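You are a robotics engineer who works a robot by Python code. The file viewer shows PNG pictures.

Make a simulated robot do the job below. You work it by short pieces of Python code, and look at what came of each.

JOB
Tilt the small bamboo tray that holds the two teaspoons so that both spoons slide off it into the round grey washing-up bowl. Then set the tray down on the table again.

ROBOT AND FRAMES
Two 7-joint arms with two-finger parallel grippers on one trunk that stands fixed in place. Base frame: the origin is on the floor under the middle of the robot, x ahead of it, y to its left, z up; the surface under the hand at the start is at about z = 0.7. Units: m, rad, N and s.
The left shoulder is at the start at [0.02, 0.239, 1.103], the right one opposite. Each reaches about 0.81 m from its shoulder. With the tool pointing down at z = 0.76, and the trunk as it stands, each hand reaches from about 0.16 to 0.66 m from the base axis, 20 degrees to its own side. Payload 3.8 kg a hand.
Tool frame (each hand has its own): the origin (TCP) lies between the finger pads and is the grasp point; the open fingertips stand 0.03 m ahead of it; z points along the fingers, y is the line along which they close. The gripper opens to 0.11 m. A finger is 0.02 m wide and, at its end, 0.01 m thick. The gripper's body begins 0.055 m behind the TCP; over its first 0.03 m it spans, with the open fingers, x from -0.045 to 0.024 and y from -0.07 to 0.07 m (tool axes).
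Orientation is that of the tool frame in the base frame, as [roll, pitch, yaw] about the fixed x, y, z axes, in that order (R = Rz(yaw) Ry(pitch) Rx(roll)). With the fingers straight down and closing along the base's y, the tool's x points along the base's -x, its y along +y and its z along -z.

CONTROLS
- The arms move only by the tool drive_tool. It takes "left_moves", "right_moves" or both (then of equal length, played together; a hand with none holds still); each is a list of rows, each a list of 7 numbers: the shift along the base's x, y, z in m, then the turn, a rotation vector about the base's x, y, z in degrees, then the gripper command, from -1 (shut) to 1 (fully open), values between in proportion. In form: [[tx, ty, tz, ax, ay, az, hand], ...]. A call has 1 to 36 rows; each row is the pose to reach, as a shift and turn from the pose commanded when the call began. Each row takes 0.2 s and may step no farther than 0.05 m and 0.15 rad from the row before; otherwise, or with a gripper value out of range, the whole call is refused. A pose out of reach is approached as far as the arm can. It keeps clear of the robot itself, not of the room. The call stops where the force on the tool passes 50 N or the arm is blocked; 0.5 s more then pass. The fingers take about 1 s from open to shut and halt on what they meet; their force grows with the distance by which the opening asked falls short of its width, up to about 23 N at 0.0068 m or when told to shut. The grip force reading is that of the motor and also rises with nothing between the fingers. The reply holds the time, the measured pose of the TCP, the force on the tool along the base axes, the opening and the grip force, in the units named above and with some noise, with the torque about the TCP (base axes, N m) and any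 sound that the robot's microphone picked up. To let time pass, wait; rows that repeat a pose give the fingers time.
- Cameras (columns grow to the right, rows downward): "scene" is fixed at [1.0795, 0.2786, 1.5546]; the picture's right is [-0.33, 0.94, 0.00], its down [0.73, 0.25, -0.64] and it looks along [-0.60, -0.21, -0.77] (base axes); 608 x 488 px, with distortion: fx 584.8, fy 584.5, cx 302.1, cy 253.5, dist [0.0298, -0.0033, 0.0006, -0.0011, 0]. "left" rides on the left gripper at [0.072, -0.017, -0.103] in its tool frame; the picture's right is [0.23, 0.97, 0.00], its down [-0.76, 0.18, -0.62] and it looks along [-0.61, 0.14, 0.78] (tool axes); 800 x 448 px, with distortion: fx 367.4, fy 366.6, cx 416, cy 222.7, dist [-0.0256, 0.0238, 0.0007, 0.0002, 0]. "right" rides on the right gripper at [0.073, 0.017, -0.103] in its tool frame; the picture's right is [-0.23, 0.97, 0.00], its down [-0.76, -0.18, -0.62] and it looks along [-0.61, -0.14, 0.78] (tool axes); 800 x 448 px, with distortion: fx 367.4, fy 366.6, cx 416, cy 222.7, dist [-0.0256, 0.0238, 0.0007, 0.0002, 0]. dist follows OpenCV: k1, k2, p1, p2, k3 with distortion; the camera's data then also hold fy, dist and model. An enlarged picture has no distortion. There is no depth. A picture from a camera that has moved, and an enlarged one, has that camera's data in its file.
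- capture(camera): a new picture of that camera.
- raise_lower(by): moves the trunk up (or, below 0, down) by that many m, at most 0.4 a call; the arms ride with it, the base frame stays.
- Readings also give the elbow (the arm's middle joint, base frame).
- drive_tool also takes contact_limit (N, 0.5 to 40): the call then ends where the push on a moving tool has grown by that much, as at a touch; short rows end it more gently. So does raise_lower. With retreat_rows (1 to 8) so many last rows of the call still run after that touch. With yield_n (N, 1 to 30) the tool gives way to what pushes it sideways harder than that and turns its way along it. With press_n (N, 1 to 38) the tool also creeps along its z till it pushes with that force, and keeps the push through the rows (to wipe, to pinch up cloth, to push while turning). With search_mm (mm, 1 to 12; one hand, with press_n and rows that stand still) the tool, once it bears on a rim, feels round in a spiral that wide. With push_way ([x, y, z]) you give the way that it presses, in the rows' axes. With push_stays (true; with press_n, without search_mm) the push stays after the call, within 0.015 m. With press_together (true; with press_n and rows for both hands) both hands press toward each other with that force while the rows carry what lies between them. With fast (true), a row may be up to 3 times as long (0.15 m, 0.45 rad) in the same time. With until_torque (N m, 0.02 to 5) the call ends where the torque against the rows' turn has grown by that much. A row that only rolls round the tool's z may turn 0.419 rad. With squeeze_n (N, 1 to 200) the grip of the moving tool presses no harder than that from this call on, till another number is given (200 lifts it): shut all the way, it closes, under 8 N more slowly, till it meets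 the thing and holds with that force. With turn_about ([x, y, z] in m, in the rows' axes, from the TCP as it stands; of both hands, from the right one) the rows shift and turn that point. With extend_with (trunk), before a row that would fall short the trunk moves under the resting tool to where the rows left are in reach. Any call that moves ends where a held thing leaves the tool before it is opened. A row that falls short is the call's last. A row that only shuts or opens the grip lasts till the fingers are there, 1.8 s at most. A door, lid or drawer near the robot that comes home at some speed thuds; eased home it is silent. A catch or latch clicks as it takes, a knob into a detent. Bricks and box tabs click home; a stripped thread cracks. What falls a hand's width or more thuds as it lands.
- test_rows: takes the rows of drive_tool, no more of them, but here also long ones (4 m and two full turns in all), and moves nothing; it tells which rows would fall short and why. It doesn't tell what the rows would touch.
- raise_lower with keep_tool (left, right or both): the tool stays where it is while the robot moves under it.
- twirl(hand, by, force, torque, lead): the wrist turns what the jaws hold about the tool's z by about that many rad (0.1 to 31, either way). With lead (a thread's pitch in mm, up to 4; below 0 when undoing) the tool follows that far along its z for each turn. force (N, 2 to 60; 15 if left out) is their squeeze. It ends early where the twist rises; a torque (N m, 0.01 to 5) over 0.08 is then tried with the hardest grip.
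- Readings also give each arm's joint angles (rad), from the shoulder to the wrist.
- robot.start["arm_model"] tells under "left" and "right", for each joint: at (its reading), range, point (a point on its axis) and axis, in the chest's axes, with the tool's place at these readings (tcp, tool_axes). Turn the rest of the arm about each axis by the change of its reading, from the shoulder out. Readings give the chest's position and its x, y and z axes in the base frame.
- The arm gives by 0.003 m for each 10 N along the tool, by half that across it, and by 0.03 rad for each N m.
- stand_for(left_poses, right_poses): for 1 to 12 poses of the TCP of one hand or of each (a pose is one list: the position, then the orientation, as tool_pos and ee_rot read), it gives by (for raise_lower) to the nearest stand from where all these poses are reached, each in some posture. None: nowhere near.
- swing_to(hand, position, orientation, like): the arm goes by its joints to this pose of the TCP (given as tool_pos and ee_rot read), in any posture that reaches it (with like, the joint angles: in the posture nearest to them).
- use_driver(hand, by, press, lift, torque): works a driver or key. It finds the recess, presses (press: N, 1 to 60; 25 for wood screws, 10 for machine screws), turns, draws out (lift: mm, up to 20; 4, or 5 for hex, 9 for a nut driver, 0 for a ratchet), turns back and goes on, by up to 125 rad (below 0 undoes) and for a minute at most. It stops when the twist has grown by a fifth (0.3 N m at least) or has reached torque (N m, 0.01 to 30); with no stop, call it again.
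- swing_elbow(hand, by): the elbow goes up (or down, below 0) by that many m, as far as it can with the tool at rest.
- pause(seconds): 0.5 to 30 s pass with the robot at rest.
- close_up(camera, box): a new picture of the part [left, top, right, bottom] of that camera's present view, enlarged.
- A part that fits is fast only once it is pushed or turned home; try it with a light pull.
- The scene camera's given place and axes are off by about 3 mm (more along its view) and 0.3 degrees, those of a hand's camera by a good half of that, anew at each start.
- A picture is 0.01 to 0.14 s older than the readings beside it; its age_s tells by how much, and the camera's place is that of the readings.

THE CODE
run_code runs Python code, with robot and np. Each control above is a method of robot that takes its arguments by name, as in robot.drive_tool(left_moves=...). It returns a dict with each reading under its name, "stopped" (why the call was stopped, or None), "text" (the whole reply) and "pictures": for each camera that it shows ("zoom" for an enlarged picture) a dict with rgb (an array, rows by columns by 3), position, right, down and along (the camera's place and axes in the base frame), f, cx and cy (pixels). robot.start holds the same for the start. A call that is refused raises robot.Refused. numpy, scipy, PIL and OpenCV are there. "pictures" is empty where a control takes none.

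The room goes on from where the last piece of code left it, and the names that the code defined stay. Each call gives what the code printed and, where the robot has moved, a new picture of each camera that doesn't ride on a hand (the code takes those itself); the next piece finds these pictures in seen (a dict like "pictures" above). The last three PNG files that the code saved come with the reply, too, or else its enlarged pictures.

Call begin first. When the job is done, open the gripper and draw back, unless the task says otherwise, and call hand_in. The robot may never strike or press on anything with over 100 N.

Request:
begin()

```text
The code runs in /workdir/runs/start0.
clock: 0.0
left_tool_pos: [0.4655, 0.3518, 1.0804]
left_ee_rot: [-3.14, -0.001, 3.142]
left_contact_force: [-0.2, 0.1, -0.6]
left_ft_torque: [0.0, -0.03, 0.01]
left_width: 0.1098
left_gripper_force: 0.1
left_joint angles: [1.703, 0.939, -1.241, 1.527, 1.637, -2.011, 0.616]
left_elbow: [0.2324, 0.484, 1.1403]
right_tool_pos: [0.5017, -0.0996, 1.1227]
right_ee_rot: [-3.14, 0.0, 3.141]
right_contact_force: [-0.2, 0.6, -0.2]
right_ft_torque: [-0.01, -0.02, 0.03]
right_width: 0.1099
right_gripper_force: 0.1
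right_joint angles: [1.801, 0.297, -1.248, 1.213, -1.489, 2.011, -2.171]
right_elbow: [0.3261, -0.3075, 1.1842]
trunk travel left (down, up): [-0.2, 0.37]
chest position: [-0.0002, 0.0003, 1.105]
chest axes: [[1.0, 0.0, 0.0], [0.0, 1.0, 0.0], [0.0, 0.0, 1.0]]
at 0 s; pictures: scene
```

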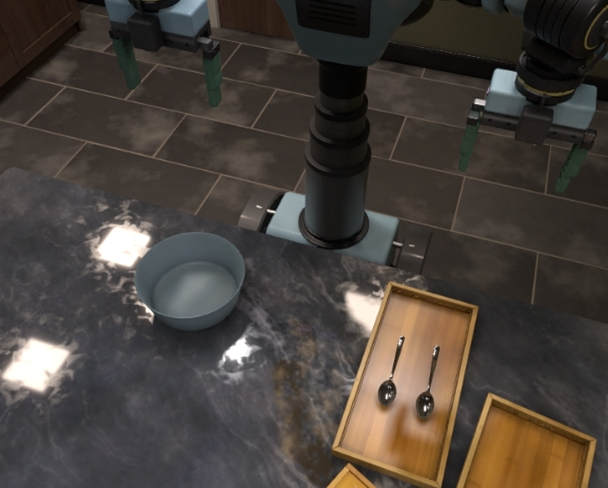

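```python
import numpy as np, cv2
from PIL import Image
print(robot.start.keys())
print({k:(v if k!='rgb' else v.shape) for k,v in robot.start['pictures']['scene'].items()})
def save(p,name):
    Image.fromarray(p['rgb']).save(name)
L0=robot.capture(camera='left'); R0=robot.capture(camera='right')
print(L0['text'])
save(L0['pictures']['left'],'l0.png'); save(R0['pictures']['right'],'r0.png')
z=robot.close_up(camera='scene',box=[310,260,608,488])
print(z['pictures'].keys())
save(z['pictures']['zoom'],'z0.png')
print({k:(v if k!='rgb' else v.shape) for k,v in z['pictures']['zoom'].items()})
print({k:(v if k!='rgb' else v.shape) for k,v in L0['pictures']['left'].items()})
print(robot.start['arm_model'])
```

```text
dict_keys(['stopped', 'text', 'clock', 'left_tool_pos', 'left_ee_rot', 'left_contact_force', 'left_ft_torque', 'left_width', 'left_gripper_force', 'left_joint angles', 'left_elbow', 'right_tool_pos', 'right_ee_rot', 'right_contact_force', 'right_ft_torque', 'right_width', 'right_gripper_force', 'right_joint angles', 'right_elbow', 'trunk travel left (down, up)', 'chest position', 'chest axes', 'pictures', 'arm_model'])
{'position': array([1.0795, 0.2786, 1.5546]), 'right': array([-0.3291,  0.9443,  0.    ]), 'down': array([ 0.7252,  0.2527, -0.6404]), 'along': array([-0.6048, -0.2108, -0.768 ]), 'f': 584.8, 'cx': 302.1, 'cy': 253.5, 'fy': 584.5, 'dist': array([ 0.0298, -0.0033,  0.0006, -0.0011,  0.    ]), 'model': 'radial', 'age_s': 0.12, 'rgb': (488, 608, 3)}
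taken
dict_keys(['zoom'])
{'position': array([1.0795, 0.2786, 1.5546]), 'right': array([-0.3291,  0.9443,  0.    ]), 'down': array([ 0.7252,  0.2527, -0.6404]), 'along': array([-0.6048, -0.2108, -0.768 ]), 'f': 1200.6, 'cx': -16.3, 'cy': -3.0, 'age_s': 0.12, 'rgb': (486, 608, 3)}
{'position': array([0.3934, 0.3353, 1.1828]), 'right': array([-2.271e-01,  9.739e-01, -9.000e-04]), 'down': array([0.7618, 0.1782, 0.6228]), 'along': array([ 0.6066,  0.1407, -0.7824]), 'f': 367.4, 'cx': 416.0, 'cy': 222.7, 'fy': 366.6, 'dist': array([-0.0256,  0.0238,  0.0007,  0.0002,  0.    ]), 'model': 'radial', 'age_s': 0.043, 'rgb': (448, 800, 3)}
{'left': {'at': [1.70344, 0.93969, -1.24006, 1.52734, 1.63747, -2.0101, 0.6161], 'range': [[-1.15192, 2.96706], [-0.40143, 2.56563], [-2.56563, 2.56563], [0.03491, 2.51327], [-2.86234, 2.86234], [-2.00713, 2.00713], [-3.00197, 3.00197]], 'point': [[0.02, 0.1698, 0.0], [0.02, 0.2388, 0.0], [0.0766, 0.3169, 0.0075], [0.2297, 0.4826, 0.0377], [0.3164, 0.4574, 0.08], [0.4659, 0.3517, 0.1662], [0.4659, 0.3516, 0.1112]], 'axis': [[0.0, -1.0, 0.0], [-0.1323, 0.0, 0.9912], [-0.5849, -0.8074, -0.078], [0.3849, -0.1916, -0.9028], [-0.7387, 0.5225, -0.4258], [-0.5778, -0.8162, 0.0007], [-0.0001, 0.0009, 1.0]], 'slides': [False, False, False, False, False, False, False], 'tcp': [0.4659, 0.3515, -0.0238], 'tool_axes': [[-1.0, -0.0002, -0.0001], [-0.0002, 1.0, -0.0009], [0.0001, -0.0009, -1.0]]}, 'right': {'at': [1.80153, 0.29601, -1.24808, 1.21231, -1.48859, 2.00992, -2.17067], 'range': [[-1.15192, 2.96706], [-0.40143, 2.56563], [-2.56563, 2.56563], [0.03491, 2.51327], [-2.86234, 2.86234], [-2.00713, 2.00713], [-3.00197, 3.00197]], 'point': [[0.02, -0.1698, 0.0], [0.02, -0.2388, 0.0], [0.1101, -0.267, 0.0212], [0.326, -0.306, 0.0815], [0.3984, -0.2523, 0.1242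], [0.5018, -0.1012, 0.2103], [0.5018, -0.1012, 0.1553]], 'axis': [[0.0, -1.0, 0.0], [0.2287, 0.0, -0.9735], [0.9312, -0.2916, 0.2188], [-0.3069, -0.3034, 0.9021], [0.511, 0.7471, 0.4251], [-0.8254, 0.5645, 0.0], [0.0, 0.0, -1.0]], 'slides': [False, False, False, False, False, False, False], 'tcp': [0.5018, -0.1012, 0.0203], 'tool_axes': [[-1.0, -0.0001, 0.0], [-0.0001, 1.0, 0.0], [0.0, 0.0, -1.0]]}}
at 0 s; pictures: l0.png, r0.png, z0.png
```

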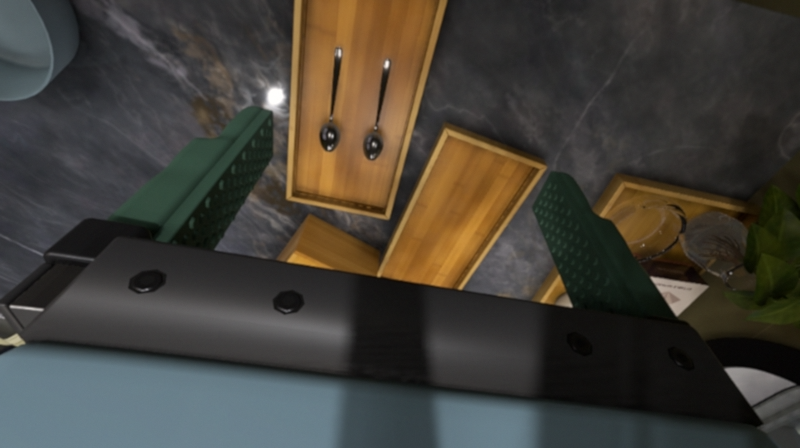

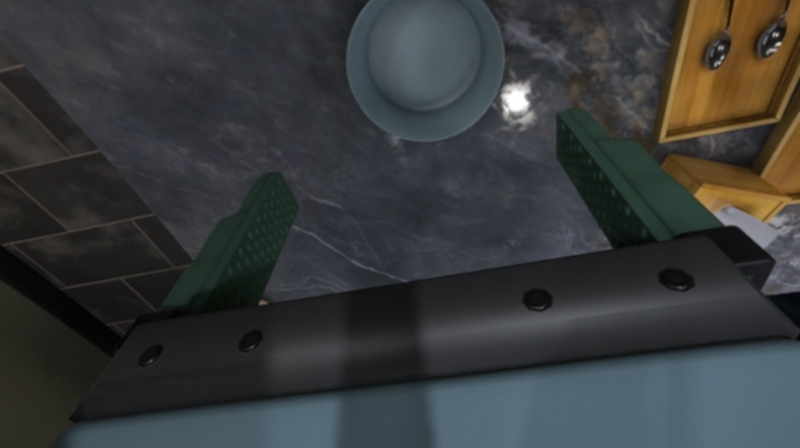

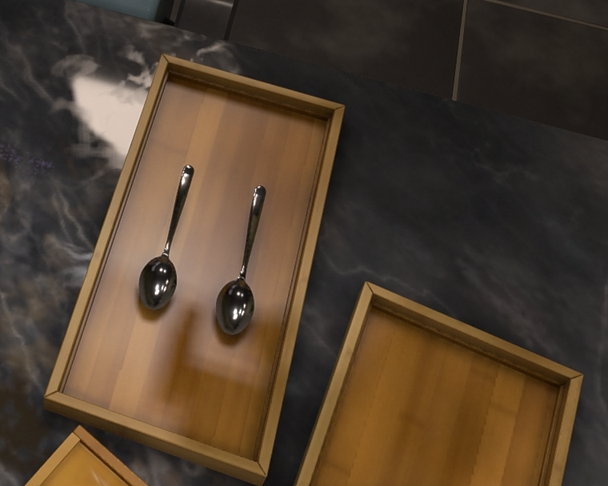

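```python
from scipy.spatial.transform import Rotation as Rot
def ray(p,u,v):
    fy=p.get('fy',p['f'])
    if 'dist' in p and p['dist'] is not None:
        K=np.array([[p['f'],0,p['cx']],[0,fy,p['cy']],[0,0,1]])
        x,y=cv2.undistortPoints(np.array([[[u,v]]],float),K,np.array(p['dist'],float))[0,0]
    else:
        x,y=(u-p['cx'])/p['f'],(v-p['cy'])/fy
    d=np.array(p['right'])*x+np.array(p['down'])*y+np.array(p['along'])
    return np.array(p['position']),d/np.linalg.norm(d)
def onz(p,u,v,z):
    o,d=ray(p,u,v); return o+d*(z-o[2])/d[2]
def tri(*obs):
    A=np.zeros((3,3));b=np.zeros(3);rs=[]
    for p,u,v in obs:
        o,d=ray(p,u,v);M=np.eye(3)-np.outer(d,d);A+=M;b+=M@o;rs.append((o,M))
    x=np.linalg.solve(A,b)
    return x,[round(float(np.linalg.norm(M@(x-o))),4) for o,M in rs]
def proj(p,X):
    X=np.atleast_2d(X)-np.array(p['position'])
    c=np.stack([X@p['right'],X@p['down'],X@p['along']],1)
    K=np.array([[p['f'],0,p['cx']],[0,p.get('fy',p['f']),p['cy']],[0,0,1]])
    d=np.array(p.get('dist',np.zeros(5)),float)
    return cv2.projectPoints(c,np.zeros(3),np.zeros(3),K,d)[0][:,0]
np.set_printoptions(precision=4,suppress=True)
S0=robot.start['pictures']['scene'];Z0=z['pictures']['zoom'];l0=L0['pictures']['left'];r0=R0['pictures']['right']
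print(tri((Z0,44,397),(l0,286,198),(r0,659,141)))
print(tri((Z0,265,477),(l0,389,218)))
print('spoon',tri((Z0,187,167),(l0,338,48)),tri((Z0,260,187),(l0,387,60)))
zl=robot.close_up(camera='left',box=[240,0,560,260])['pictures']['zoom'];save(zl,'zl.png')
zb=robot.close_up(camera='scene',box=[115,210,265,345])['pictures']['zoom'];save(zb,'zb.png')
zr=robot.close_up(camera='right',box=[320,0,540,160])['pictures']['zoom'];save(zr,'zr.png')
```

```text
(array([0.7532, 0.2134, 0.7176]), [0.0033, 0.0012, 0.0036])
(array([0.7575, 0.3726, 0.7135]), [0.0024, 0.0024])
spoon (array([0.5232, 0.2651, 0.6978]), [0.0016, 0.0016]) (array([0.5231, 0.3262, 0.6994]), [0.0018, 0.0018])
at 0 s; pictures: zl.png, zb.png, zr.png
```

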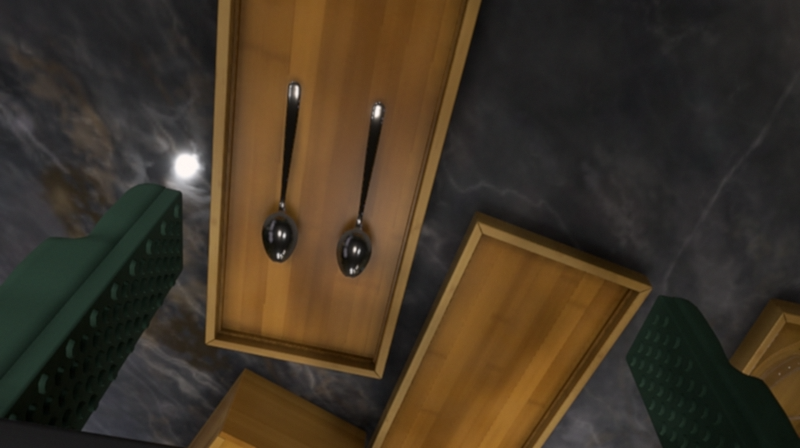

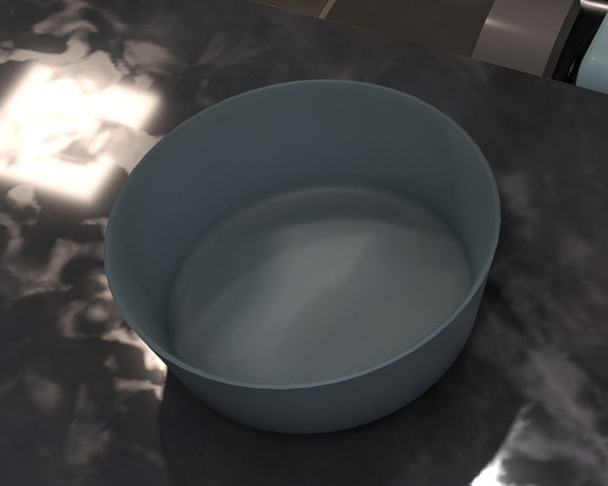

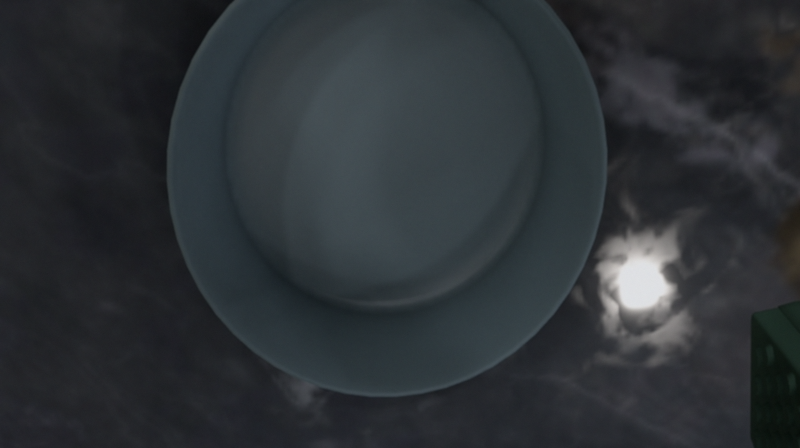

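```python
from scipy.optimize import least_squares
pb=[(105,255),(130,175),(200,113),(325,79),(420,101),(480,152),(500,215),(484,283),(420,346),(280,388),(180,366),(125,316)]
pr=[(167,165),(180,85),(233,0),(548,0),(590,70),(607,165),(583,270),(500,361),(390,396),(270,362),(195,275)]
def res(x):
    r=[]
    for p,pts in((zb,pb),(zr,pr)):
        for u,v in pts:
            q=onz(p,u,v,x[2]); r.append(np.hypot(q[0]-x[0],q[1]-x[1])-x[3])
    return r
s=least_squares(res,[.5,-.1,.78,.1]);print(s.x,np.abs(s.fun).max())
for zz in(0.715,0.72):
  for n,(u,v) in dict(NL=(163,54),NR=(345,105),FL=(44,397),FR=(265,477),T2a=(366,282),T2b=(583,375),box=(79,426)).items(): print(n,onz(Z0,u,v,zz))
print(tri((Z0,44,397),(zl,205,343)),tri((Z0,265,477),(zl,382,378)))
print(tri((Z0,366,282),(zl,476,213)),tri((Z0,583,375),(zl,652,284)))
print('table edge',[onz(S0,u,v,.7) for u,v in((20,170),(240,225),(420,273),(600,319))])
```

```text
[ 0.559  -0.1042  0.7638  0.094 ] 0.0030623478312984953
NL [0.428  0.2178 0.715 ]
NR [0.4301 0.3763 0.715 ]
FL [0.7546 0.2109 0.715 ]
FR [0.7581 0.37   0.715 ]
T2a [0.589  0.4154 0.715 ]
T2b [0.6113 0.5731 0.715 ]
box [0.7663 0.2402 0.715 ]
NL [0.4319 0.2182 0.72  ]
NR [0.4339 0.3757 0.72  ]
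FL [0.7566 0.2113 0.72  ]
FR [0.76   0.3695 0.72  ]
T2a [0.592  0.4146 0.72  ]
T2b [0.6141 0.5714 0.72  ]
box [0.7682 0.2405 0.72  ]
(array([0.7551, 0.2116, 0.7159]), [0.0007, 0.0007]) (array([0.7583, 0.3729, 0.7155]), [0.0029, 0.0029])
(array([0.584 , 0.4179, 0.7066]), [0.0011, 0.0011]) (array([0.6086, 0.5775, 0.7125]), [0.0033, 0.0033])
table edge [array([ 0.385 , -0.6026,  0.7   ]), array([ 0.3775, -0.0964,  0.7   ]), array([0.3791, 0.2655, 0.7   ]), array([0.376 , 0.5794, 0.7   ])]
at 0 s; pictures: none, as the robot has not moved
```

```python
ST={'r':robot.start}
GR={'left':1.0,'right':1.0}
def upd(r):
    if 'left_tool_pos' in r: ST['r']=r
    return r
def pose(h):
    r=ST['r']; return np.array(r[h+'_tool_pos']),Rot.from_euler('xyz',r[h+'_ee_rot'])
def rows_to(h,pos,R=None,grip=None,step=0.03,astep=0.09,nmin=2,hold=0):
    p0,R0_=pose(h); R=R0_ if R is None else R
    g=GR[h] if grip is None else grip
    d=np.array(pos)-p0; rv=(R*R0_.inv()).as_rotvec()
    n=int(max(nmin,np.ceil(1.5*np.linalg.norm(d)/step),np.ceil(1.5*np.linalg.norm(rv)/astep)))
    n=min(n,36-hold)
    rows=[]
    for i in range(1,n+1):
        t=i/n; s=t*t*(3-2*t)
        rows.append([*map(float,d*s),*map(float,np.degrees(rv*s)),float(g)])
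    return rows+[rows[-1]]*hold
def show(r,h='left'):
    print('stop:',r['stopped'],'| pos',r[h+'_tool_pos'],'rot',r[h+'_ee_rot'],'F',r[h+'_contact_force'],'T',r[h+'_ft_torque'],'w',r[h+'_width'],'gf',r[h+'_gripper_force'],'q',r[h+'_joint angles'],'elb',r[h+'_elbow'],'chest',r.get('chest position'))
def go(h,pos,R=None,grip=None,step=0.03,astep=0.09,nmin=2,hold=0,**kw):
    rows=rows_to(h,pos,R,grip,step,astep,nmin,hold)
    r=upd(robot.drive_tool(**{h+'_moves':rows},**kw))
    if grip is not None: GR[h]=grip
    show(r,h); return r
def cap(c,name=None):
    p=robot.capture(camera=c)['pictures'][c]
    if name: save(p,name)
    return p
def zoom(c,box,name=None):
    p=robot.close_up(camera=c,box=box)['pictures']['zoom']
    if name: save(p,name)
    return p
DOWN=Rot.from_euler('xyz',[np.pi,0,np.pi])
t=robot.test_rows(left_moves=rows_to('left',[0.47,0.29,0.86],DOWN));print(t['text'])
r=go('left',[0.47,0.29,0.86],DOWN);print(r['text'])
l1=cap('left','l1.png')
```

```text
every row is in reach
stop: None | pos [0.4712, 0.2892, 0.8587] rot [-3.141, -0.001, 3.142] F [0.3, 0.3, -0.2] T [0.0, 0.02, 0.02] w 0.1098 gf 0.0 q [1.398, 0.911, -1.503, 1.684, 1.459, -1.515, 0.773] elb [0.2354, 0.4745, 1.0694] chest [0.0001, -0.001, 1.1051]
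clock: 2.8
left_tool_pos: [0.4712, 0.2892, 0.8587]
left_ee_rot: [-3.141, -0.001, 3.142]
left_contact_force: [0.3, 0.3, -0.2]
left_ft_torque: [0.0, 0.02, 0.02]
left_width: 0.1098
left_gripper_force: 0.0
left_joint angles: [1.398, 0.911, -1.503, 1.684, 1.459, -1.515, 0.773]
left_elbow: [0.2354, 0.4745, 1.0694]
right_tool_pos: [0.5017, -0.0997, 1.1227]
right_ee_rot: [-3.14, 0.0, 3.141]
right_contact_force: [0.3, -0.1, 0.0]
right_ft_torque: [-0.01, 0.0, -0.03]
right_width: 0.1099
right_gripper_force: 0.0
right_joint angles: [1.799, 0.297, -1.248, 1.216, -1.489, 2.007, -2.169]
right_elbow: [0.3261, -0.3075, 1.1842]
left joints allow a turn about the tool's z of: [3.665, -2.269]
trunk travel left (down, up): [-0.2, 0.37]
chest position: [0.0001, -0.001, 1.1051]
chest axes: [[1.0, 0.0, -0.0001], [0.0, 1.0, 0.0], [0.0001, 0.0, 1.0]]
at 3 s; pictures: scene, l1.png
```

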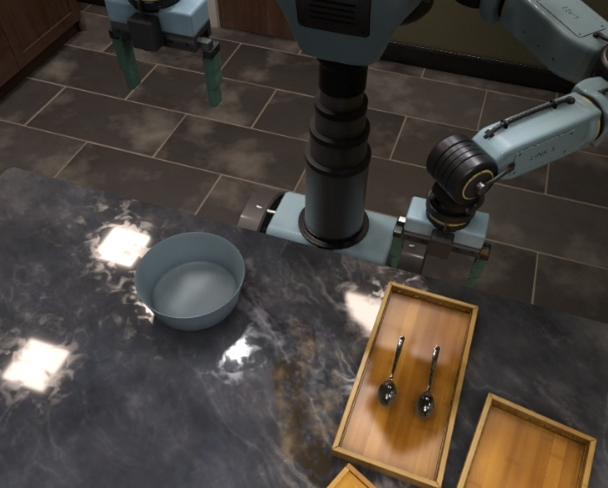

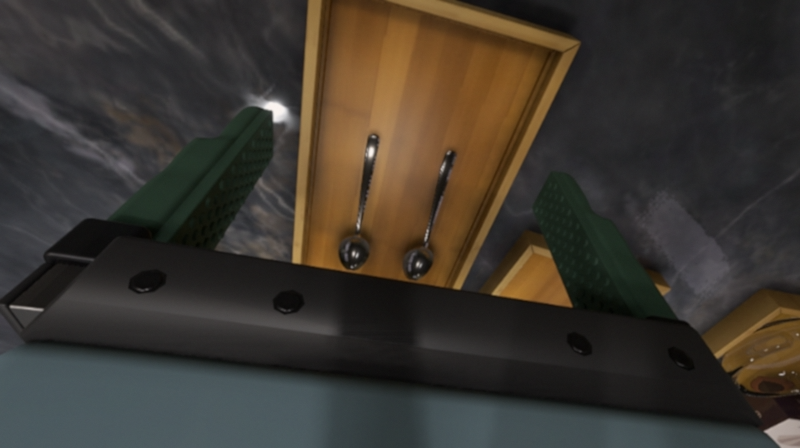

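```python
za=zoom('left',[480,10,620,110],'za.png')
r=go('left',[0.37,0.29,0.80],DOWN)
l2=cap('left','l2.png')
zc=zoom('scene',[325,415,415,488],'zc.png')
```

```text
stop: None | pos [0.3688, 0.29, 0.8002] rot [-3.14, -0.001, 3.142] F [0.0, 0.0, 0.2] T [-0.01, 0.01, -0.03] w 0.1098 gf 0.0 q [1.237, 1.112, -1.55, 2.058, 1.307, -1.395, 0.969] elb [0.1808, 0.5151, 1.0495] chest [0.0001, -0.0011, 1.1051]
at 4 s; pictures: scene, za.png, l2.png, zc.png
```

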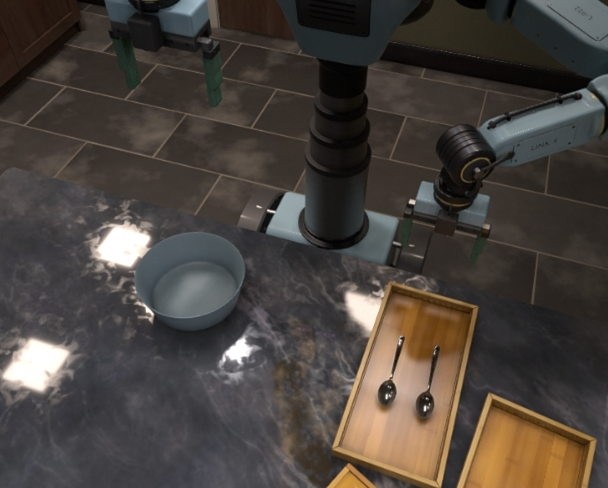

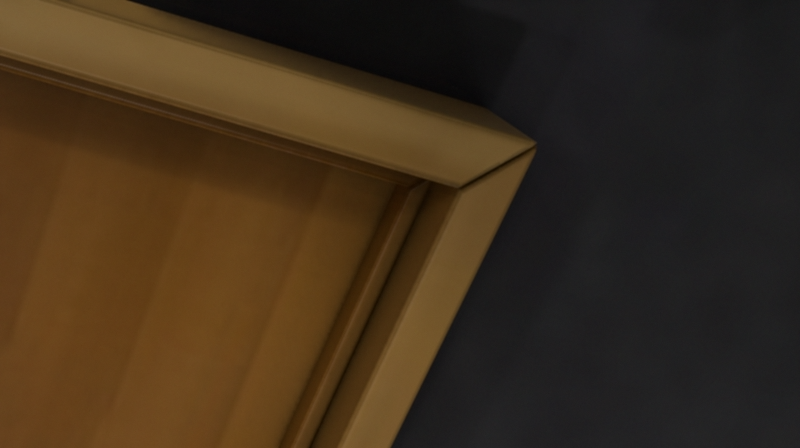

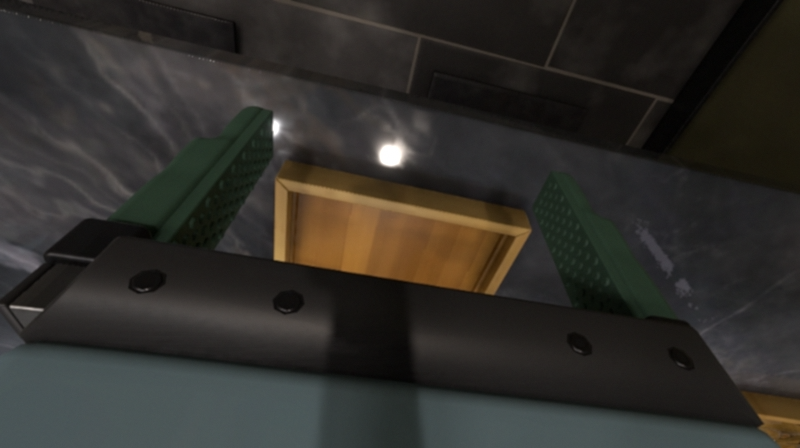

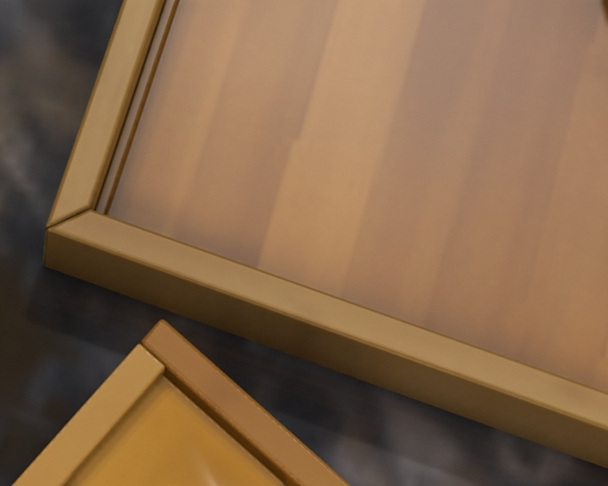

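```python
zd=zoom('left',[460,180,560,260],'zd.png')
ze=zoom('left',[250,145,350,225],'ze.png')
zf=zoom('scene',[430,285,490,335],'zf.png')
print('NR top',tri((za,536,146),(l2,531,229),(Z0,345,105)))
print('NR bottom',tri((za,485,107),(l2,524,210)))
print('NL top',tri((l2,275,177),(Z0,163,54)))
a=onz(zc,46,229,0.716);print(a,onz(zc,92,210,0.716))
for zz in (0.69,0.695,0.70):print(zz,onz(zc,44,265,zz))
print(onz(za,536,146,.716),onz(za,459,188,.716))
```

```text
NR top (array([0.4284, 0.3799, 0.7167]), [0.0031, 0.0016, 0.0043])
NR bottom (array([0.4253, 0.3791, 0.7019]), [0.0004, 0.0004])
NL top (array([0.4281, 0.2176, 0.7152]), [0.0003, 0.0003])
[0.7554 0.2111 0.716 ] [0.7481 0.2193 0.716 ]
0.69 [0.7533 0.211  0.69  ]
0.695 [0.7552 0.2114 0.695 ]
0.7 [0.7571 0.2118 0.7   ]
[0.4267 0.3829 0.716 ] [0.434  0.3751 0.716 ]
at 4 s; pictures: zd.png, ze.png, zf.png
```

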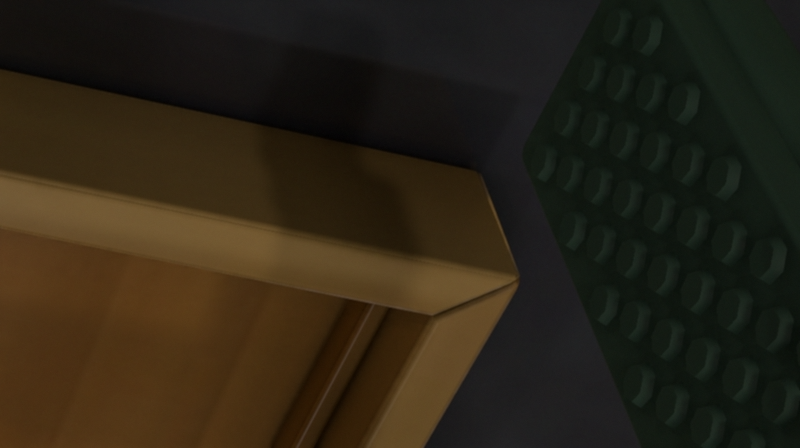

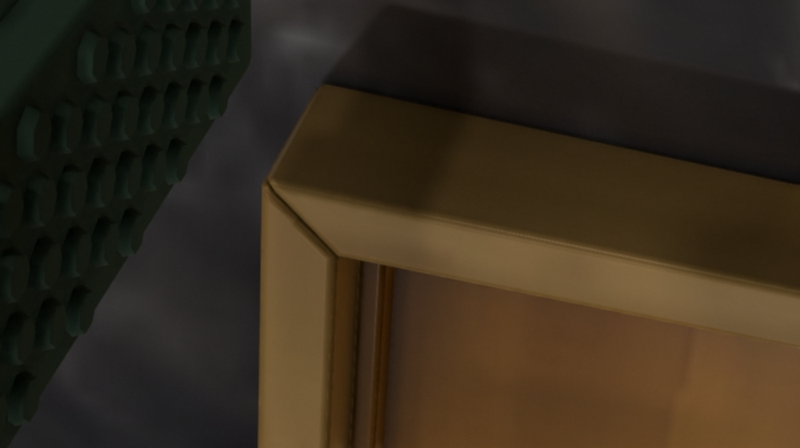

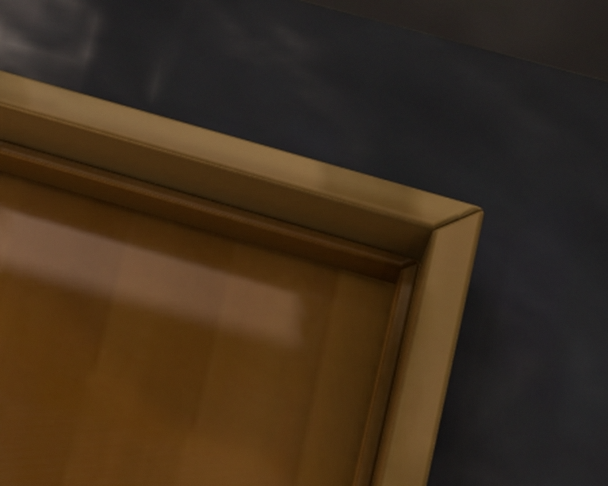

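```python
print('NR top',tri((za,536,146),(zd,519,279),(zf,484,209)), tri((za,536,146),(zd,519,279)))
print('NR inner top',tri((za,459,188),(zd,432,317),(zf,433,231)))
print('NR bottom',tri((za,485,107),(zd,481,171)))
def drop(p,top,bot,z0=0.716):
    a=onz(p,*top,z0);o,d=ray(p,*bot)
    t=((a-o)[:2]@d[:2])/(d[:2]@d[:2]);b=o+t*d
    return a,b
print(drop(zd,(519,279),(481,171)));print(drop(ze,(267,181),(323,84)))
print(drop(zf,(433,231),(417,262)))
for zz in(.706,.705,.704): print(onz(zf,402,268,zz),onz(za,410,187,zz))
print(drop(zf,(402,268),(396,283),0.705))
AM=robot.start['arm_model']
def fk(h,q,chest=np.array([0,0,1.105]),full=False):
    m=AM[h];R=np.eye(3);t=np.zeros(3);pts=[]
    for i in range(7):
        p=np.array(m['point'][i]);a=np.array(m['axis'][i]);a=a/np.linalg.norm(a)
        pts.append(R@p+t+chest)
        Ri=cv2.Rodrigues(a*(q[i]-m['at'][i]))[0]
        t=R@(p-Ri@p)+t;R=R@Ri
    P=R@np.array(m['tcp'])+t+chest;Rt=R@np.array(m['tool_axes']).T
    return (P,Rt,np.array(pts)) if full else (P,Rt)
print(fk('left',ST['r']['left_joint angles']),pose('left')[0])
```

```text
NR top (array([0.4287, 0.3802, 0.7167]), [0.0032, 0.0018, 0.0044]) (array([0.426 , 0.3795, 0.7223]), [0.0005, 0.0005])
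NR inner top (array([0.4364, 0.3725, 0.7166]), [0.0033, 0.0021, 0.0045])
NR bottom (array([0.4252, 0.3791, 0.7025]), [0.0002, 0.0002])
(array([0.4304, 0.3826, 0.716 ]), array([0.4302, 0.3829, 0.6948]))
(array([0.4275, 0.2182, 0.716 ]), array([0.4275, 0.2182, 0.6948]))
(array([0.4392, 0.3687, 0.716 ]), array([0.4391, 0.3681, 0.7058]))
[0.4414 0.3657 0.706 ] [0.437  0.3722 0.706 ]
[0.4407 0.3658 0.705 ] [0.4372 0.3726 0.705 ]
[0.4399 0.3659 0.704 ] [0.4373 0.373  0.704 ]
(array([0.4407, 0.3658, 0.705 ]), array([0.4406, 0.3658, 0.7002]))
(array([0.3692, 0.2906, 0.8007]), array([[-1.    , -0.0013,  0.0006],
       [-0.0013,  1.    , -0.0005],
       [-0.0006, -0.0005, -1.    ]])) [0.3688 0.29   0.8002]
at 4 s; pictures: none, as the robot has not moved
```

```python
r=go('right',[0.42,-0.42,1.05],DOWN)
r=go('left',[0.56,0.219,0.82],Rot.from_euler('z',-1.3,degrees=True)*DOWN,grip=-0.55)
l3=cap('left','l3.png')
BOWL=np.array([0.559,-0.104,0.764])
EDGE_T=np.array([0,0.150,0.021])   # inner top edge of pouring wall in tool frame
def pour_pose(psi,th,E):
    R=Rot.from_euler('z',psi,degrees=True)*Rot.from_euler('x',-th,degrees=True)*DOWN
    return np.array(E)-R.apply(EDGE_T),R
def rel(h,poses,g=None):
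    p0,R0_=pose(h);g=GR[h] if g is None else g
    return [[*map(float,p-p0),*map(float,np.degrees((R*R0_.inv()).as_rotvec())),float(g)] for p,R in poses]
for psi in (0,20,35,50):
    u=Rot.from_euler('z',psi,degrees=True).apply([0,1,0])
    E=BOWL-0.012*u+[0,0,0.025]
    ps=[(np.array([0.593,0.219,0.737]),DOWN),pour_pose(0,30,[0.57,0.3,0.76])]+[pour_pose(psi,th,E) for th in(30,40,50,60,70,80,90,100,110,120,130)]
    print(psi,robot.test_rows(left_moves=rel('left',ps))['text'])
```

```text
stop: None | pos [0.4185, -0.4212, 1.0515] rot [-3.14, 0.0, 3.141] F [-0.4, 0.2, 0.3] T [-0.01, 0.02, 0.02] w 0.1099 gf 0.0 q [1.915, 1.203, -1.593, 1.669, -1.414, 1.855, -2.653] elb [0.1558, -0.5292, 1.1493] chest [0.0, -0.001, 1.1052]
stop: None | pos [0.561, 0.2184, 0.8208] rot [3.141, 0.0, 3.115] F [0.1, 0.3, -0.1] T [-0.02, -0.01, -0.02] w 0.0249 gf 0.1 q [1.384, 0.527, -1.532, 1.176, 1.443, -1.457, 0.627] elb [0.3095, 0.3746, 1.0491] chest [0.0002, 0.0004, 1.1028]
0 left hand would fall short: row 3, 4, 5, 13 (row 3: joint 2 at its end (1 is at the shoulder); short by 0.074 m and 0.0 rad; the last pose is in reach with the trunk moved by -0.15 m; with extend_with the robot looks for a place from which the rows are in reach)
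20 left hand would fall short: row 3, 4 (row 3: the arm is stretched; short by 0.089 m and 0.07 rad; another posture of the arm reaches the last pose; with extend_with the robot looks for a place from which the rows are in reach)
35 left hand would fall short: row 3, 4 (row 3: joint 2 at its end (1 is at the shoulder); short by 0.091 m and 0.14 rad; another posture of the arm reaches the last pose; with extend_with the robot looks for a place from which the rows are in reach)
50 left hand would fall short: row 3, 4 (row 3: the arm is stretched; short by 0.088 m and 0.192 rad; another posture of the arm reaches the last pose; with extend_with the robot looks for a place from which the rows are in reach)
at 11 s; pictures: scene, l3.png
```

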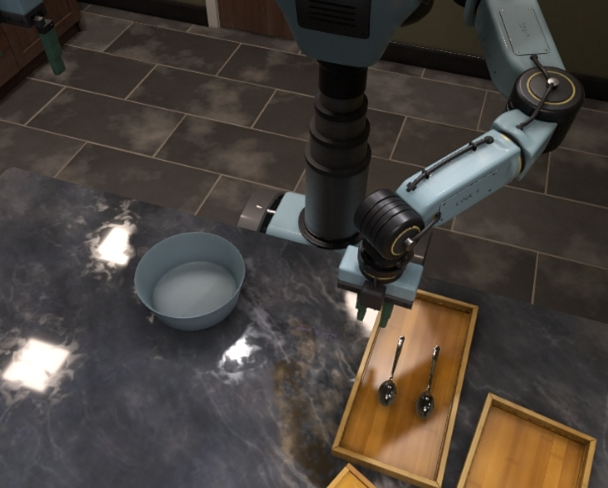

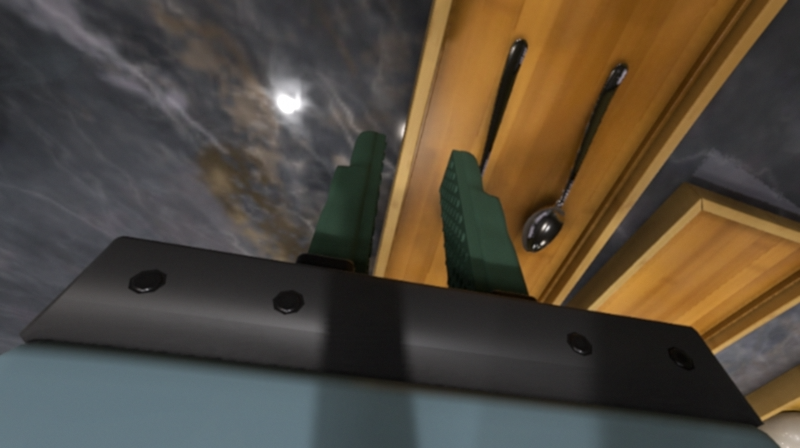

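```python
for uv in[(434,0),(374,275),(452,0),(386,277)]:print(onz(l3,*uv,.716))
RG=Rot.from_euler('z',-1.3,degrees=True)*DOWN
r=go('left',[0.592,0.219,0.765],RG,hold=1)
l4=cap('left','l4.png')
z4=zoom('left',[320,60,560,290],'z4.png')
```

```text
[0.5113 0.2181 0.716 ]
[0.7099 0.2151 0.716 ]
[0.5095 0.2267 0.716 ]
[0.7103 0.225  0.716 ]
stop: None | pos [0.5914, 0.2203, 0.7631] rot [3.139, 0.006, 3.125] F [-0.4, -0.4, 0.3] T [-0.01, 0.0, 0.02] w 0.0249 gf 0.0 q [1.299, 0.375, -1.529, 0.85, 1.414, -1.358, 0.469] elb [0.3189, 0.3315, 1.0176] chest [0.0001, 0.0005, 1.1029]
at 12 s; pictures: scene, l4.png, z4.png
```

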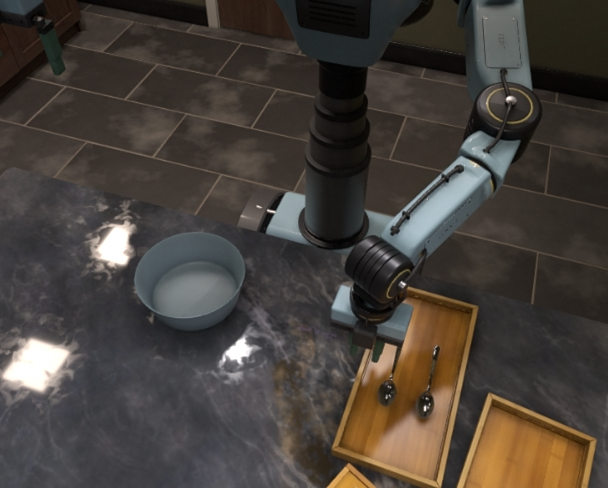

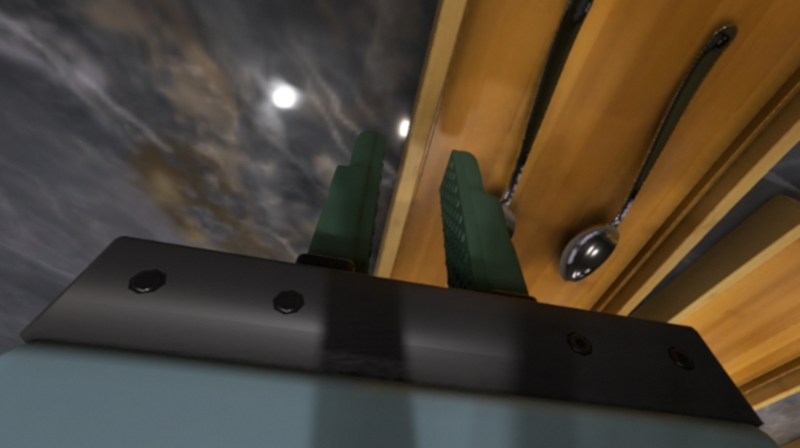

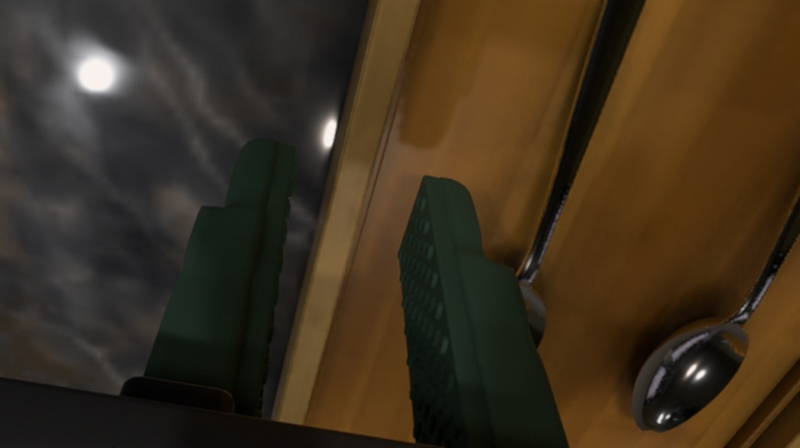

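```python
for uv in[(378,0),(276,421),(421,0),(303,425)]:print(onz(z4,*uv,.716))
r=go('left',[0.592,0.2205,0.756],RG,grip=-1,hold=4)
r=go('left',[0.592,0.2205,0.738],RG,step=0.0015,contact_limit=2.5)
print(r['text'])
r=upd(robot.pause(seconds=0.5));show(r)
```

```text
[0.5548 0.2182 0.716 ]
[0.6798 0.2157 0.716 ]
[0.553  0.2265 0.716 ]
[0.6799 0.2241 0.716 ]
stop: None | pos [0.5915, 0.2204, 0.7565] rot [-3.141, -0.002, 3.114] F [-0.2, 0.1, 1.3] T [-0.02, 0.01, -0.01] w 0.0 gf 17.9 q [1.29, 0.358, -1.525, 0.812, 1.415, -1.353, 0.438] elb [0.3198, 0.3246, 1.0166] chest [0.0002, 0.0004, 1.1029]
stop: stopped in row 10 (left hand): the force on the tool changed by as much as was asked; the commanded pose now lies on the row's line, as far along as the tool got | pos [0.5917, 0.2203, 0.7513] rot [-3.141, 0.0, 3.114] F [-0.5, 0.0, 0.1] T [-0.06, -0.06, -0.01] w 0.0 gf 17.8 q [1.281, 0.349, -1.524, 0.794, 1.412, -1.346, 0.431] elb [0.3197, 0.3219, 1.0109] chest [0.0001, 0.0004, 1.1028]
clock: 15.7
left_tool_pos: [0.5917, 0.2203, 0.7513]
left_ee_rot: [-3.141, 0.0, 3.114]
left_contact_force: [-0.5, 0.0, 0.1]
left_ft_torque: [-0.06, -0.06, -0.01]
left_width: 0.0
left_gripper_force: 17.8
left_joint angles: [1.281, 0.349, -1.524, 0.794, 1.412, -1.346, 0.431]
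left_elbow: [0.3197, 0.3219, 1.0109]
right_tool_pos: [0.4185, -0.4211, 1.0516]
right_ee_rot: [-3.14, 0.0, 3.141]
right_contact_force: [0.1, 0.0, 0.4]
right_ft_torque: [0.04, -0.02, -0.02]
right_width: 0.1099
right_gripper_force: 0.0
right_joint angles: [1.92, 1.199, -1.59, 1.665, -1.412, 1.862, -2.653]
right_elbow: [0.155, -0.5286, 1.1499]
left joints allow a turn about the tool's z of: [3.316, -2.618]
trunk travel left (down, up): [-0.199, 0.371]
chest position: [0.0001, 0.0004, 1.1028]
chest axes: [[1.0, 0.0, 0.0001], [0.0, 1.0, 0.0], [-0.0001, 0.0, 1.0]]
stopped in row 10 (left hand): the force on the tool changed by as much as was asked; the commanded pose now lies on the row's line, as far along as the tool got
stop: None | pos [0.5917, 0.2201, 0.7513] rot [-3.141, -0.002, 3.114] F [0.1, -0.4, 0.0] T [0.0, 0.04, 0.04] w 0.0 gf 18.0 q [1.281, 0.349, -1.524, 0.796, 1.412, -1.346, 0.431] elb [0.3197, 0.3219, 1.0109] chest [0.0002, 0.0004, 1.1029]
at 16 s; pictures: scene
```

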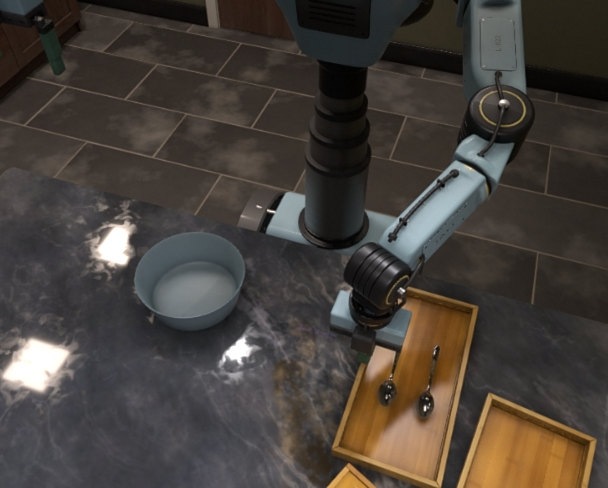

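```python
r=go('left',[0.592,0.2205,0.740],RG,step=0.001,contact_limit=4)
r=upd(robot.pause(seconds=0.5));show(r)
z5=zoom('left',[320,60,560,290],'z5.png')
```

```text
stop: stopped in row 5 (left hand): the force on the tool changed by as much as was asked; the commanded pose now lies on the row's line, as far along as the tool got | pos [0.5916, 0.2203, 0.7512] rot [-3.141, -0.002, 3.114] F [0.0, 0.6, 0.3] T [-0.02, 0.02, -0.04] w 0.0 gf 17.7 q [1.279, 0.349, -1.522, 0.796, 1.412, -1.346, 0.431] elb [0.3205, 0.3217, 1.0128] chest [0.0001, 0.0004, 1.1029]
stop: None | pos [0.5917, 0.2202, 0.7512] rot [-3.141, -0.002, 3.114] F [-0.5, -0.4, -0.3] T [-0.01, 0.0, 0.01] w 0.0 gf 18.2 q [1.279, 0.349, -1.522, 0.794, 1.412, -1.346, 0.431] elb [0.3207, 0.321, 1.0137] chest [0.0002, 0.0004, 1.1029]
at 18 s; pictures: scene, z5.png
```

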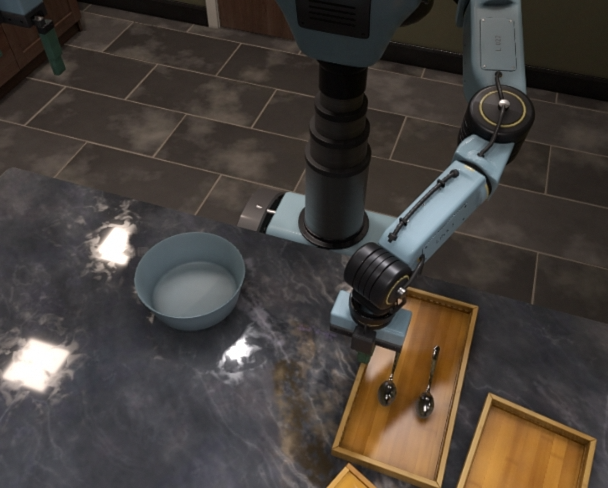

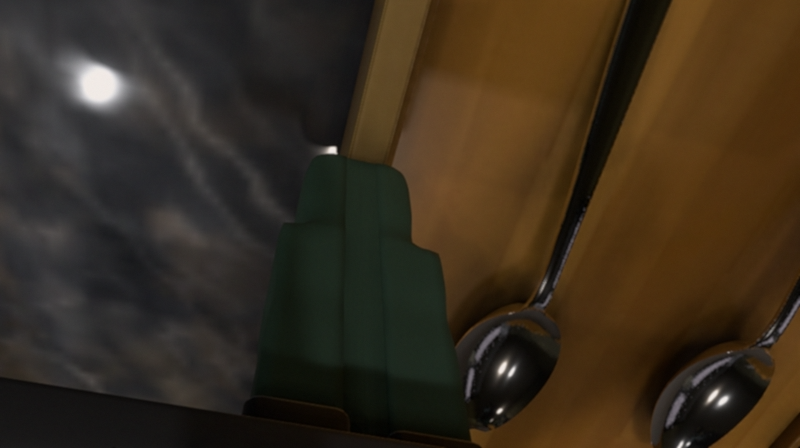

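```python
r=go('left',[0.592,0.2203,0.757],RG)
r=go('left',[0.592,0.2203,0.757],RG,grip=-0.6,hold=3)
r=go('left',[0.592,0.2203,0.730],RG,step=0.0015,contact_limit=4)
z6=zoom('left',[320,60,560,290],'z6.png')
```

```text
stop: None | pos [0.5919, 0.2204, 0.7569] rot [-3.141, -0.003, 3.124] F [0.5, 1.2, -0.1] T [-0.01, -0.05, 0.04] w 0.0 gf 17.7 q [1.288, 0.356, -1.518, 0.812, 1.41, -1.356, 0.447] elb [0.3175, 0.3243, 1.0169] chest [0.0002, 0.0004, 1.1029]
stop: None | pos [0.592, 0.2208, 0.7587] rot [3.141, 0.002, 3.119] F [0.1, -1.1, 0.3] T [0.0, 0.0, -0.01] w 0.022 gf 0.0 q [1.288, 0.36, -1.518, 0.815, 1.407, -1.353, 0.443] elb [0.3209, 0.322, 1.0178] chest [0.0001, 0.0004, 1.1029]
stop: stopped in row 23 (left hand): the force on the tool changed by as much as was asked; the commanded pose now lies on the row's line, as far along as the tool got | pos [0.5914, 0.2196, 0.7371] rot [3.14, 0.002, 3.119] F [0.1, 0.2, 0.8] T [-0.01, 0.06, 0.0] w 0.022 gf 0.0 q [1.253, 0.33, -1.515, 0.754, 1.395, -1.318, 0.417] elb [0.3186, 0.315, 1.0057] chest [0.0002, 0.0004, 1.1029]
at 25 s; pictures: scene, z6.png
```

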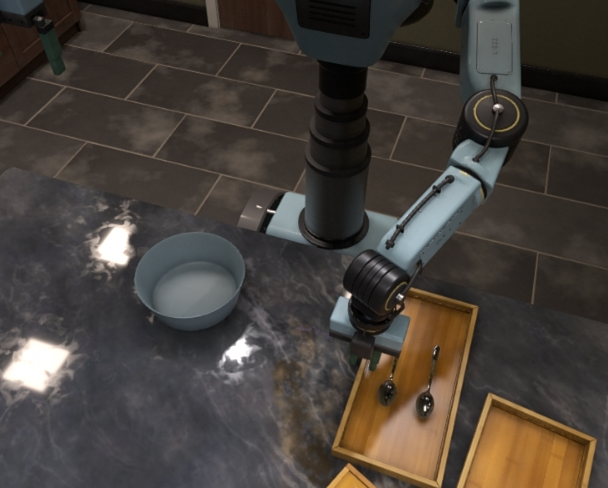

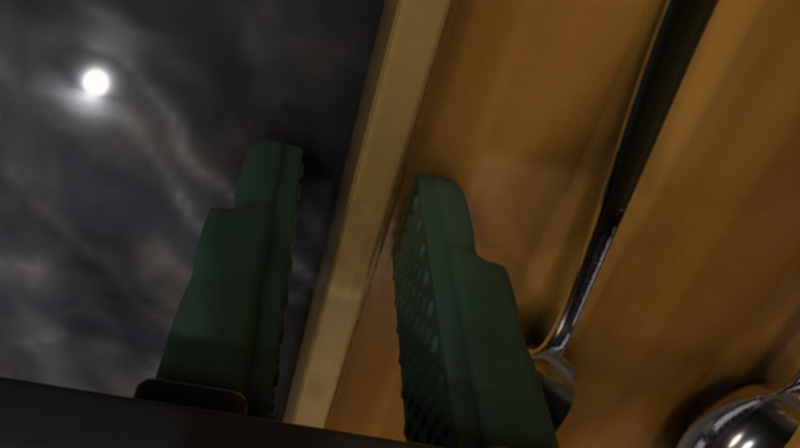

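```python
def shift(h,d,rv=(0,0,0),n=3,grip=None,hold=0,**kw):
    g=GR[h] if grip is None else grip
    rows=[[*[float(x)*i/n for x in d],*[float(x)*i/n for x in rv],float(g)] for i in range(1,n+1)]
    rows+= [rows[-1]]*hold
    r=upd(robot.drive_tool(**{h+'_moves':rows},**kw));GR[h]=g;show(r,h);return r
for uv in[(399,0),(294,421),(451,0),(326,425)]:print(onz(z6,*uv,.721))
r=shift('left',[0,0.0008,0.001],n=1,hold=1)
r=shift('left',[0,0,0],n=1,grip=-0.8,hold=2)
r=shift('left',[0,0,0],n=1,grip=-1,hold=4)
z7=zoom('left',[320,60,560,290],'z7.png')
l7=cap('left','l7.png')
```

```text
[0.5478 0.2167 0.721 ]
[0.6464 0.2153 0.721 ]
[0.5461 0.2247 0.721 ]
[0.6462 0.2232 0.721 ]
stop: None | pos [0.5927, 0.2212, 0.736] rot [3.141, 0.002, 3.119] F [-2.2, 0.5, 0.8] T [0.0, 0.01, 0.0] w 0.022 gf 0.2 q [1.253, 0.33, -1.513, 0.75, 1.396, -1.318, 0.412] elb [0.3186, 0.315, 1.0057] chest [0.0001, 0.0004, 1.1029]
stop: None | pos [0.5927, 0.2216, 0.736] rot [3.14, 0.002, 3.119] F [-0.2, 1.3, -0.1] T [0.03, 0.0, 0.03] w 0.0112 gf 0.9 q [1.253, 0.33, -1.513, 0.75, 1.395, -1.318, 0.412] elb [0.3186, 0.315, 1.0057] chest [0.0002, 0.0005, 1.1029]
stop: None | pos [0.5927, 0.2215, 0.736] rot [3.14, 0.001, 3.12] F [-0.1, 0.1, -0.1] T [0.07, -0.01, 0.07] w 0.0106 gf 22.5 q [1.253, 0.33, -1.513, 0.75, 1.395, -1.318, 0.414] elb [0.3186, 0.315, 1.0057] chest [0.0002, 0.0004, 1.1029]
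at 29 s; pictures: scene, z7.png, l7.png
```

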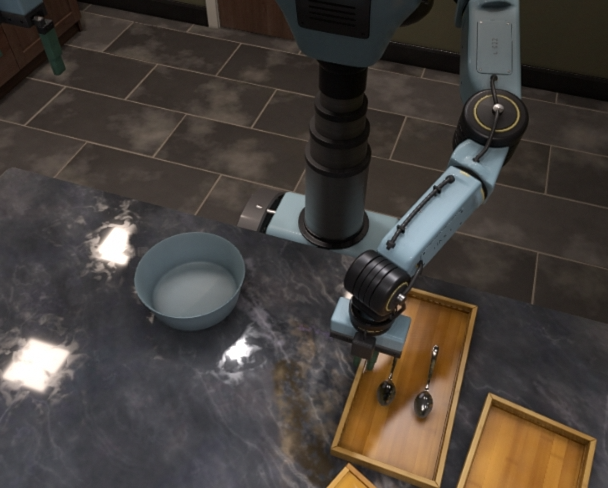

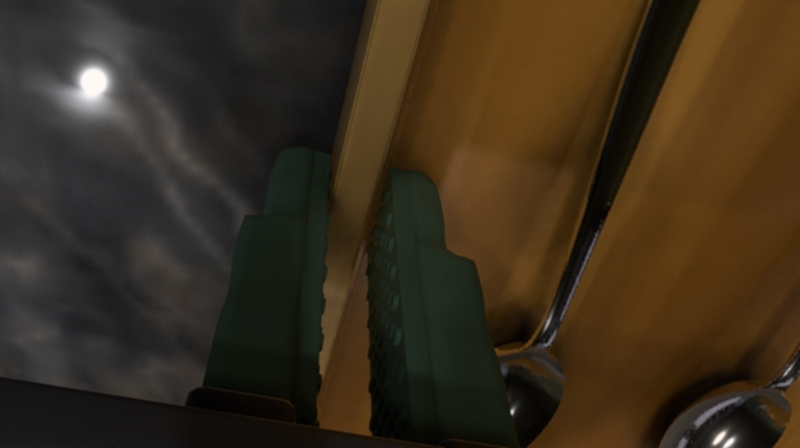

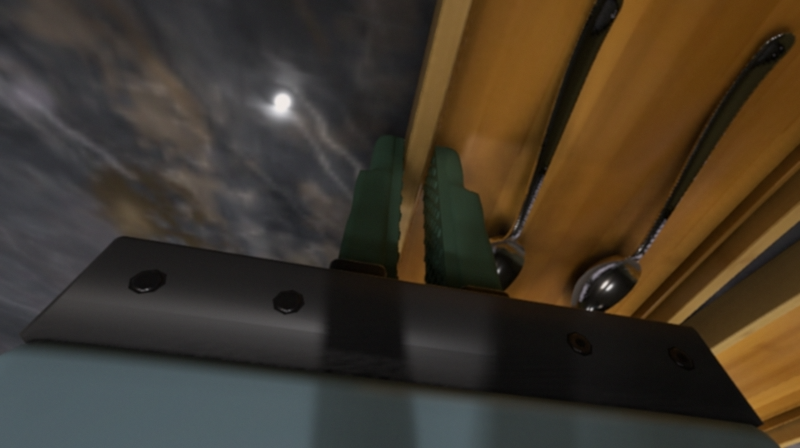

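```python
r=shift('left',[0,0,0],n=1,grip=-0.68,hold=2)
r=go('left',[0.592,0.2195,0.7425],RG,nmin=3,hold=1)
r=shift('left',[0,0,0],n=1,grip=-0.83,hold=2)
r=shift('left',[0,0,0],n=1,grip=-1,hold=4)
z8=zoom('left',[320,60,560,290],'z8.png')
```

```text
stop: None | pos [0.5927, 0.2214, 0.736] rot [3.14, 0.001, 3.12] F [1.0, 0.4, 0.3] T [-0.04, 0.01, 0.01] w 0.0178 gf 0.0 q [1.253, 0.33, -1.513, 0.75, 1.395, -1.319, 0.414] elb [0.3186, 0.315, 1.0057] chest [0.0002, 0.0004, 1.1029]
stop: None | pos [0.5904, 0.2189, 0.7435] rot [3.14, 0.003, 3.12] F [-1.1, -0.3, 0.9] T [-0.03, 0.0, 0.01] w 0.0178 gf 0.1 q [1.262, 0.342, -1.511, 0.785, 1.391, -1.332, 0.435] elb [0.3194, 0.3178, 1.0108] chest [0.0002, 0.0005, 1.1029]
stop: None | pos [0.5904, 0.2191, 0.7436] rot [3.138, 0.003, 3.12] F [-0.4, 0.3, 0.5] T [0.03, 0.0, 0.01] w 0.0094 gf 0.6 q [1.262, 0.342, -1.511, 0.784, 1.391, -1.333, 0.435] elb [0.3194, 0.3178, 1.0108] chest [0.0002, 0.0004, 1.1029]
stop: None | pos [0.5904, 0.2192, 0.7436] rot [3.138, 0.003, 3.12] F [-1.1, -0.6, 0.3] T [0.0, -0.02, 0.03] w 0.0077 gf 23.2 q [1.262, 0.342, -1.511, 0.785, 1.391, -1.333, 0.436] elb [0.3194, 0.3178, 1.0108] chest [0.0002, 0.0004, 1.1029]
at 33 s; pictures: scene, z8.png
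```

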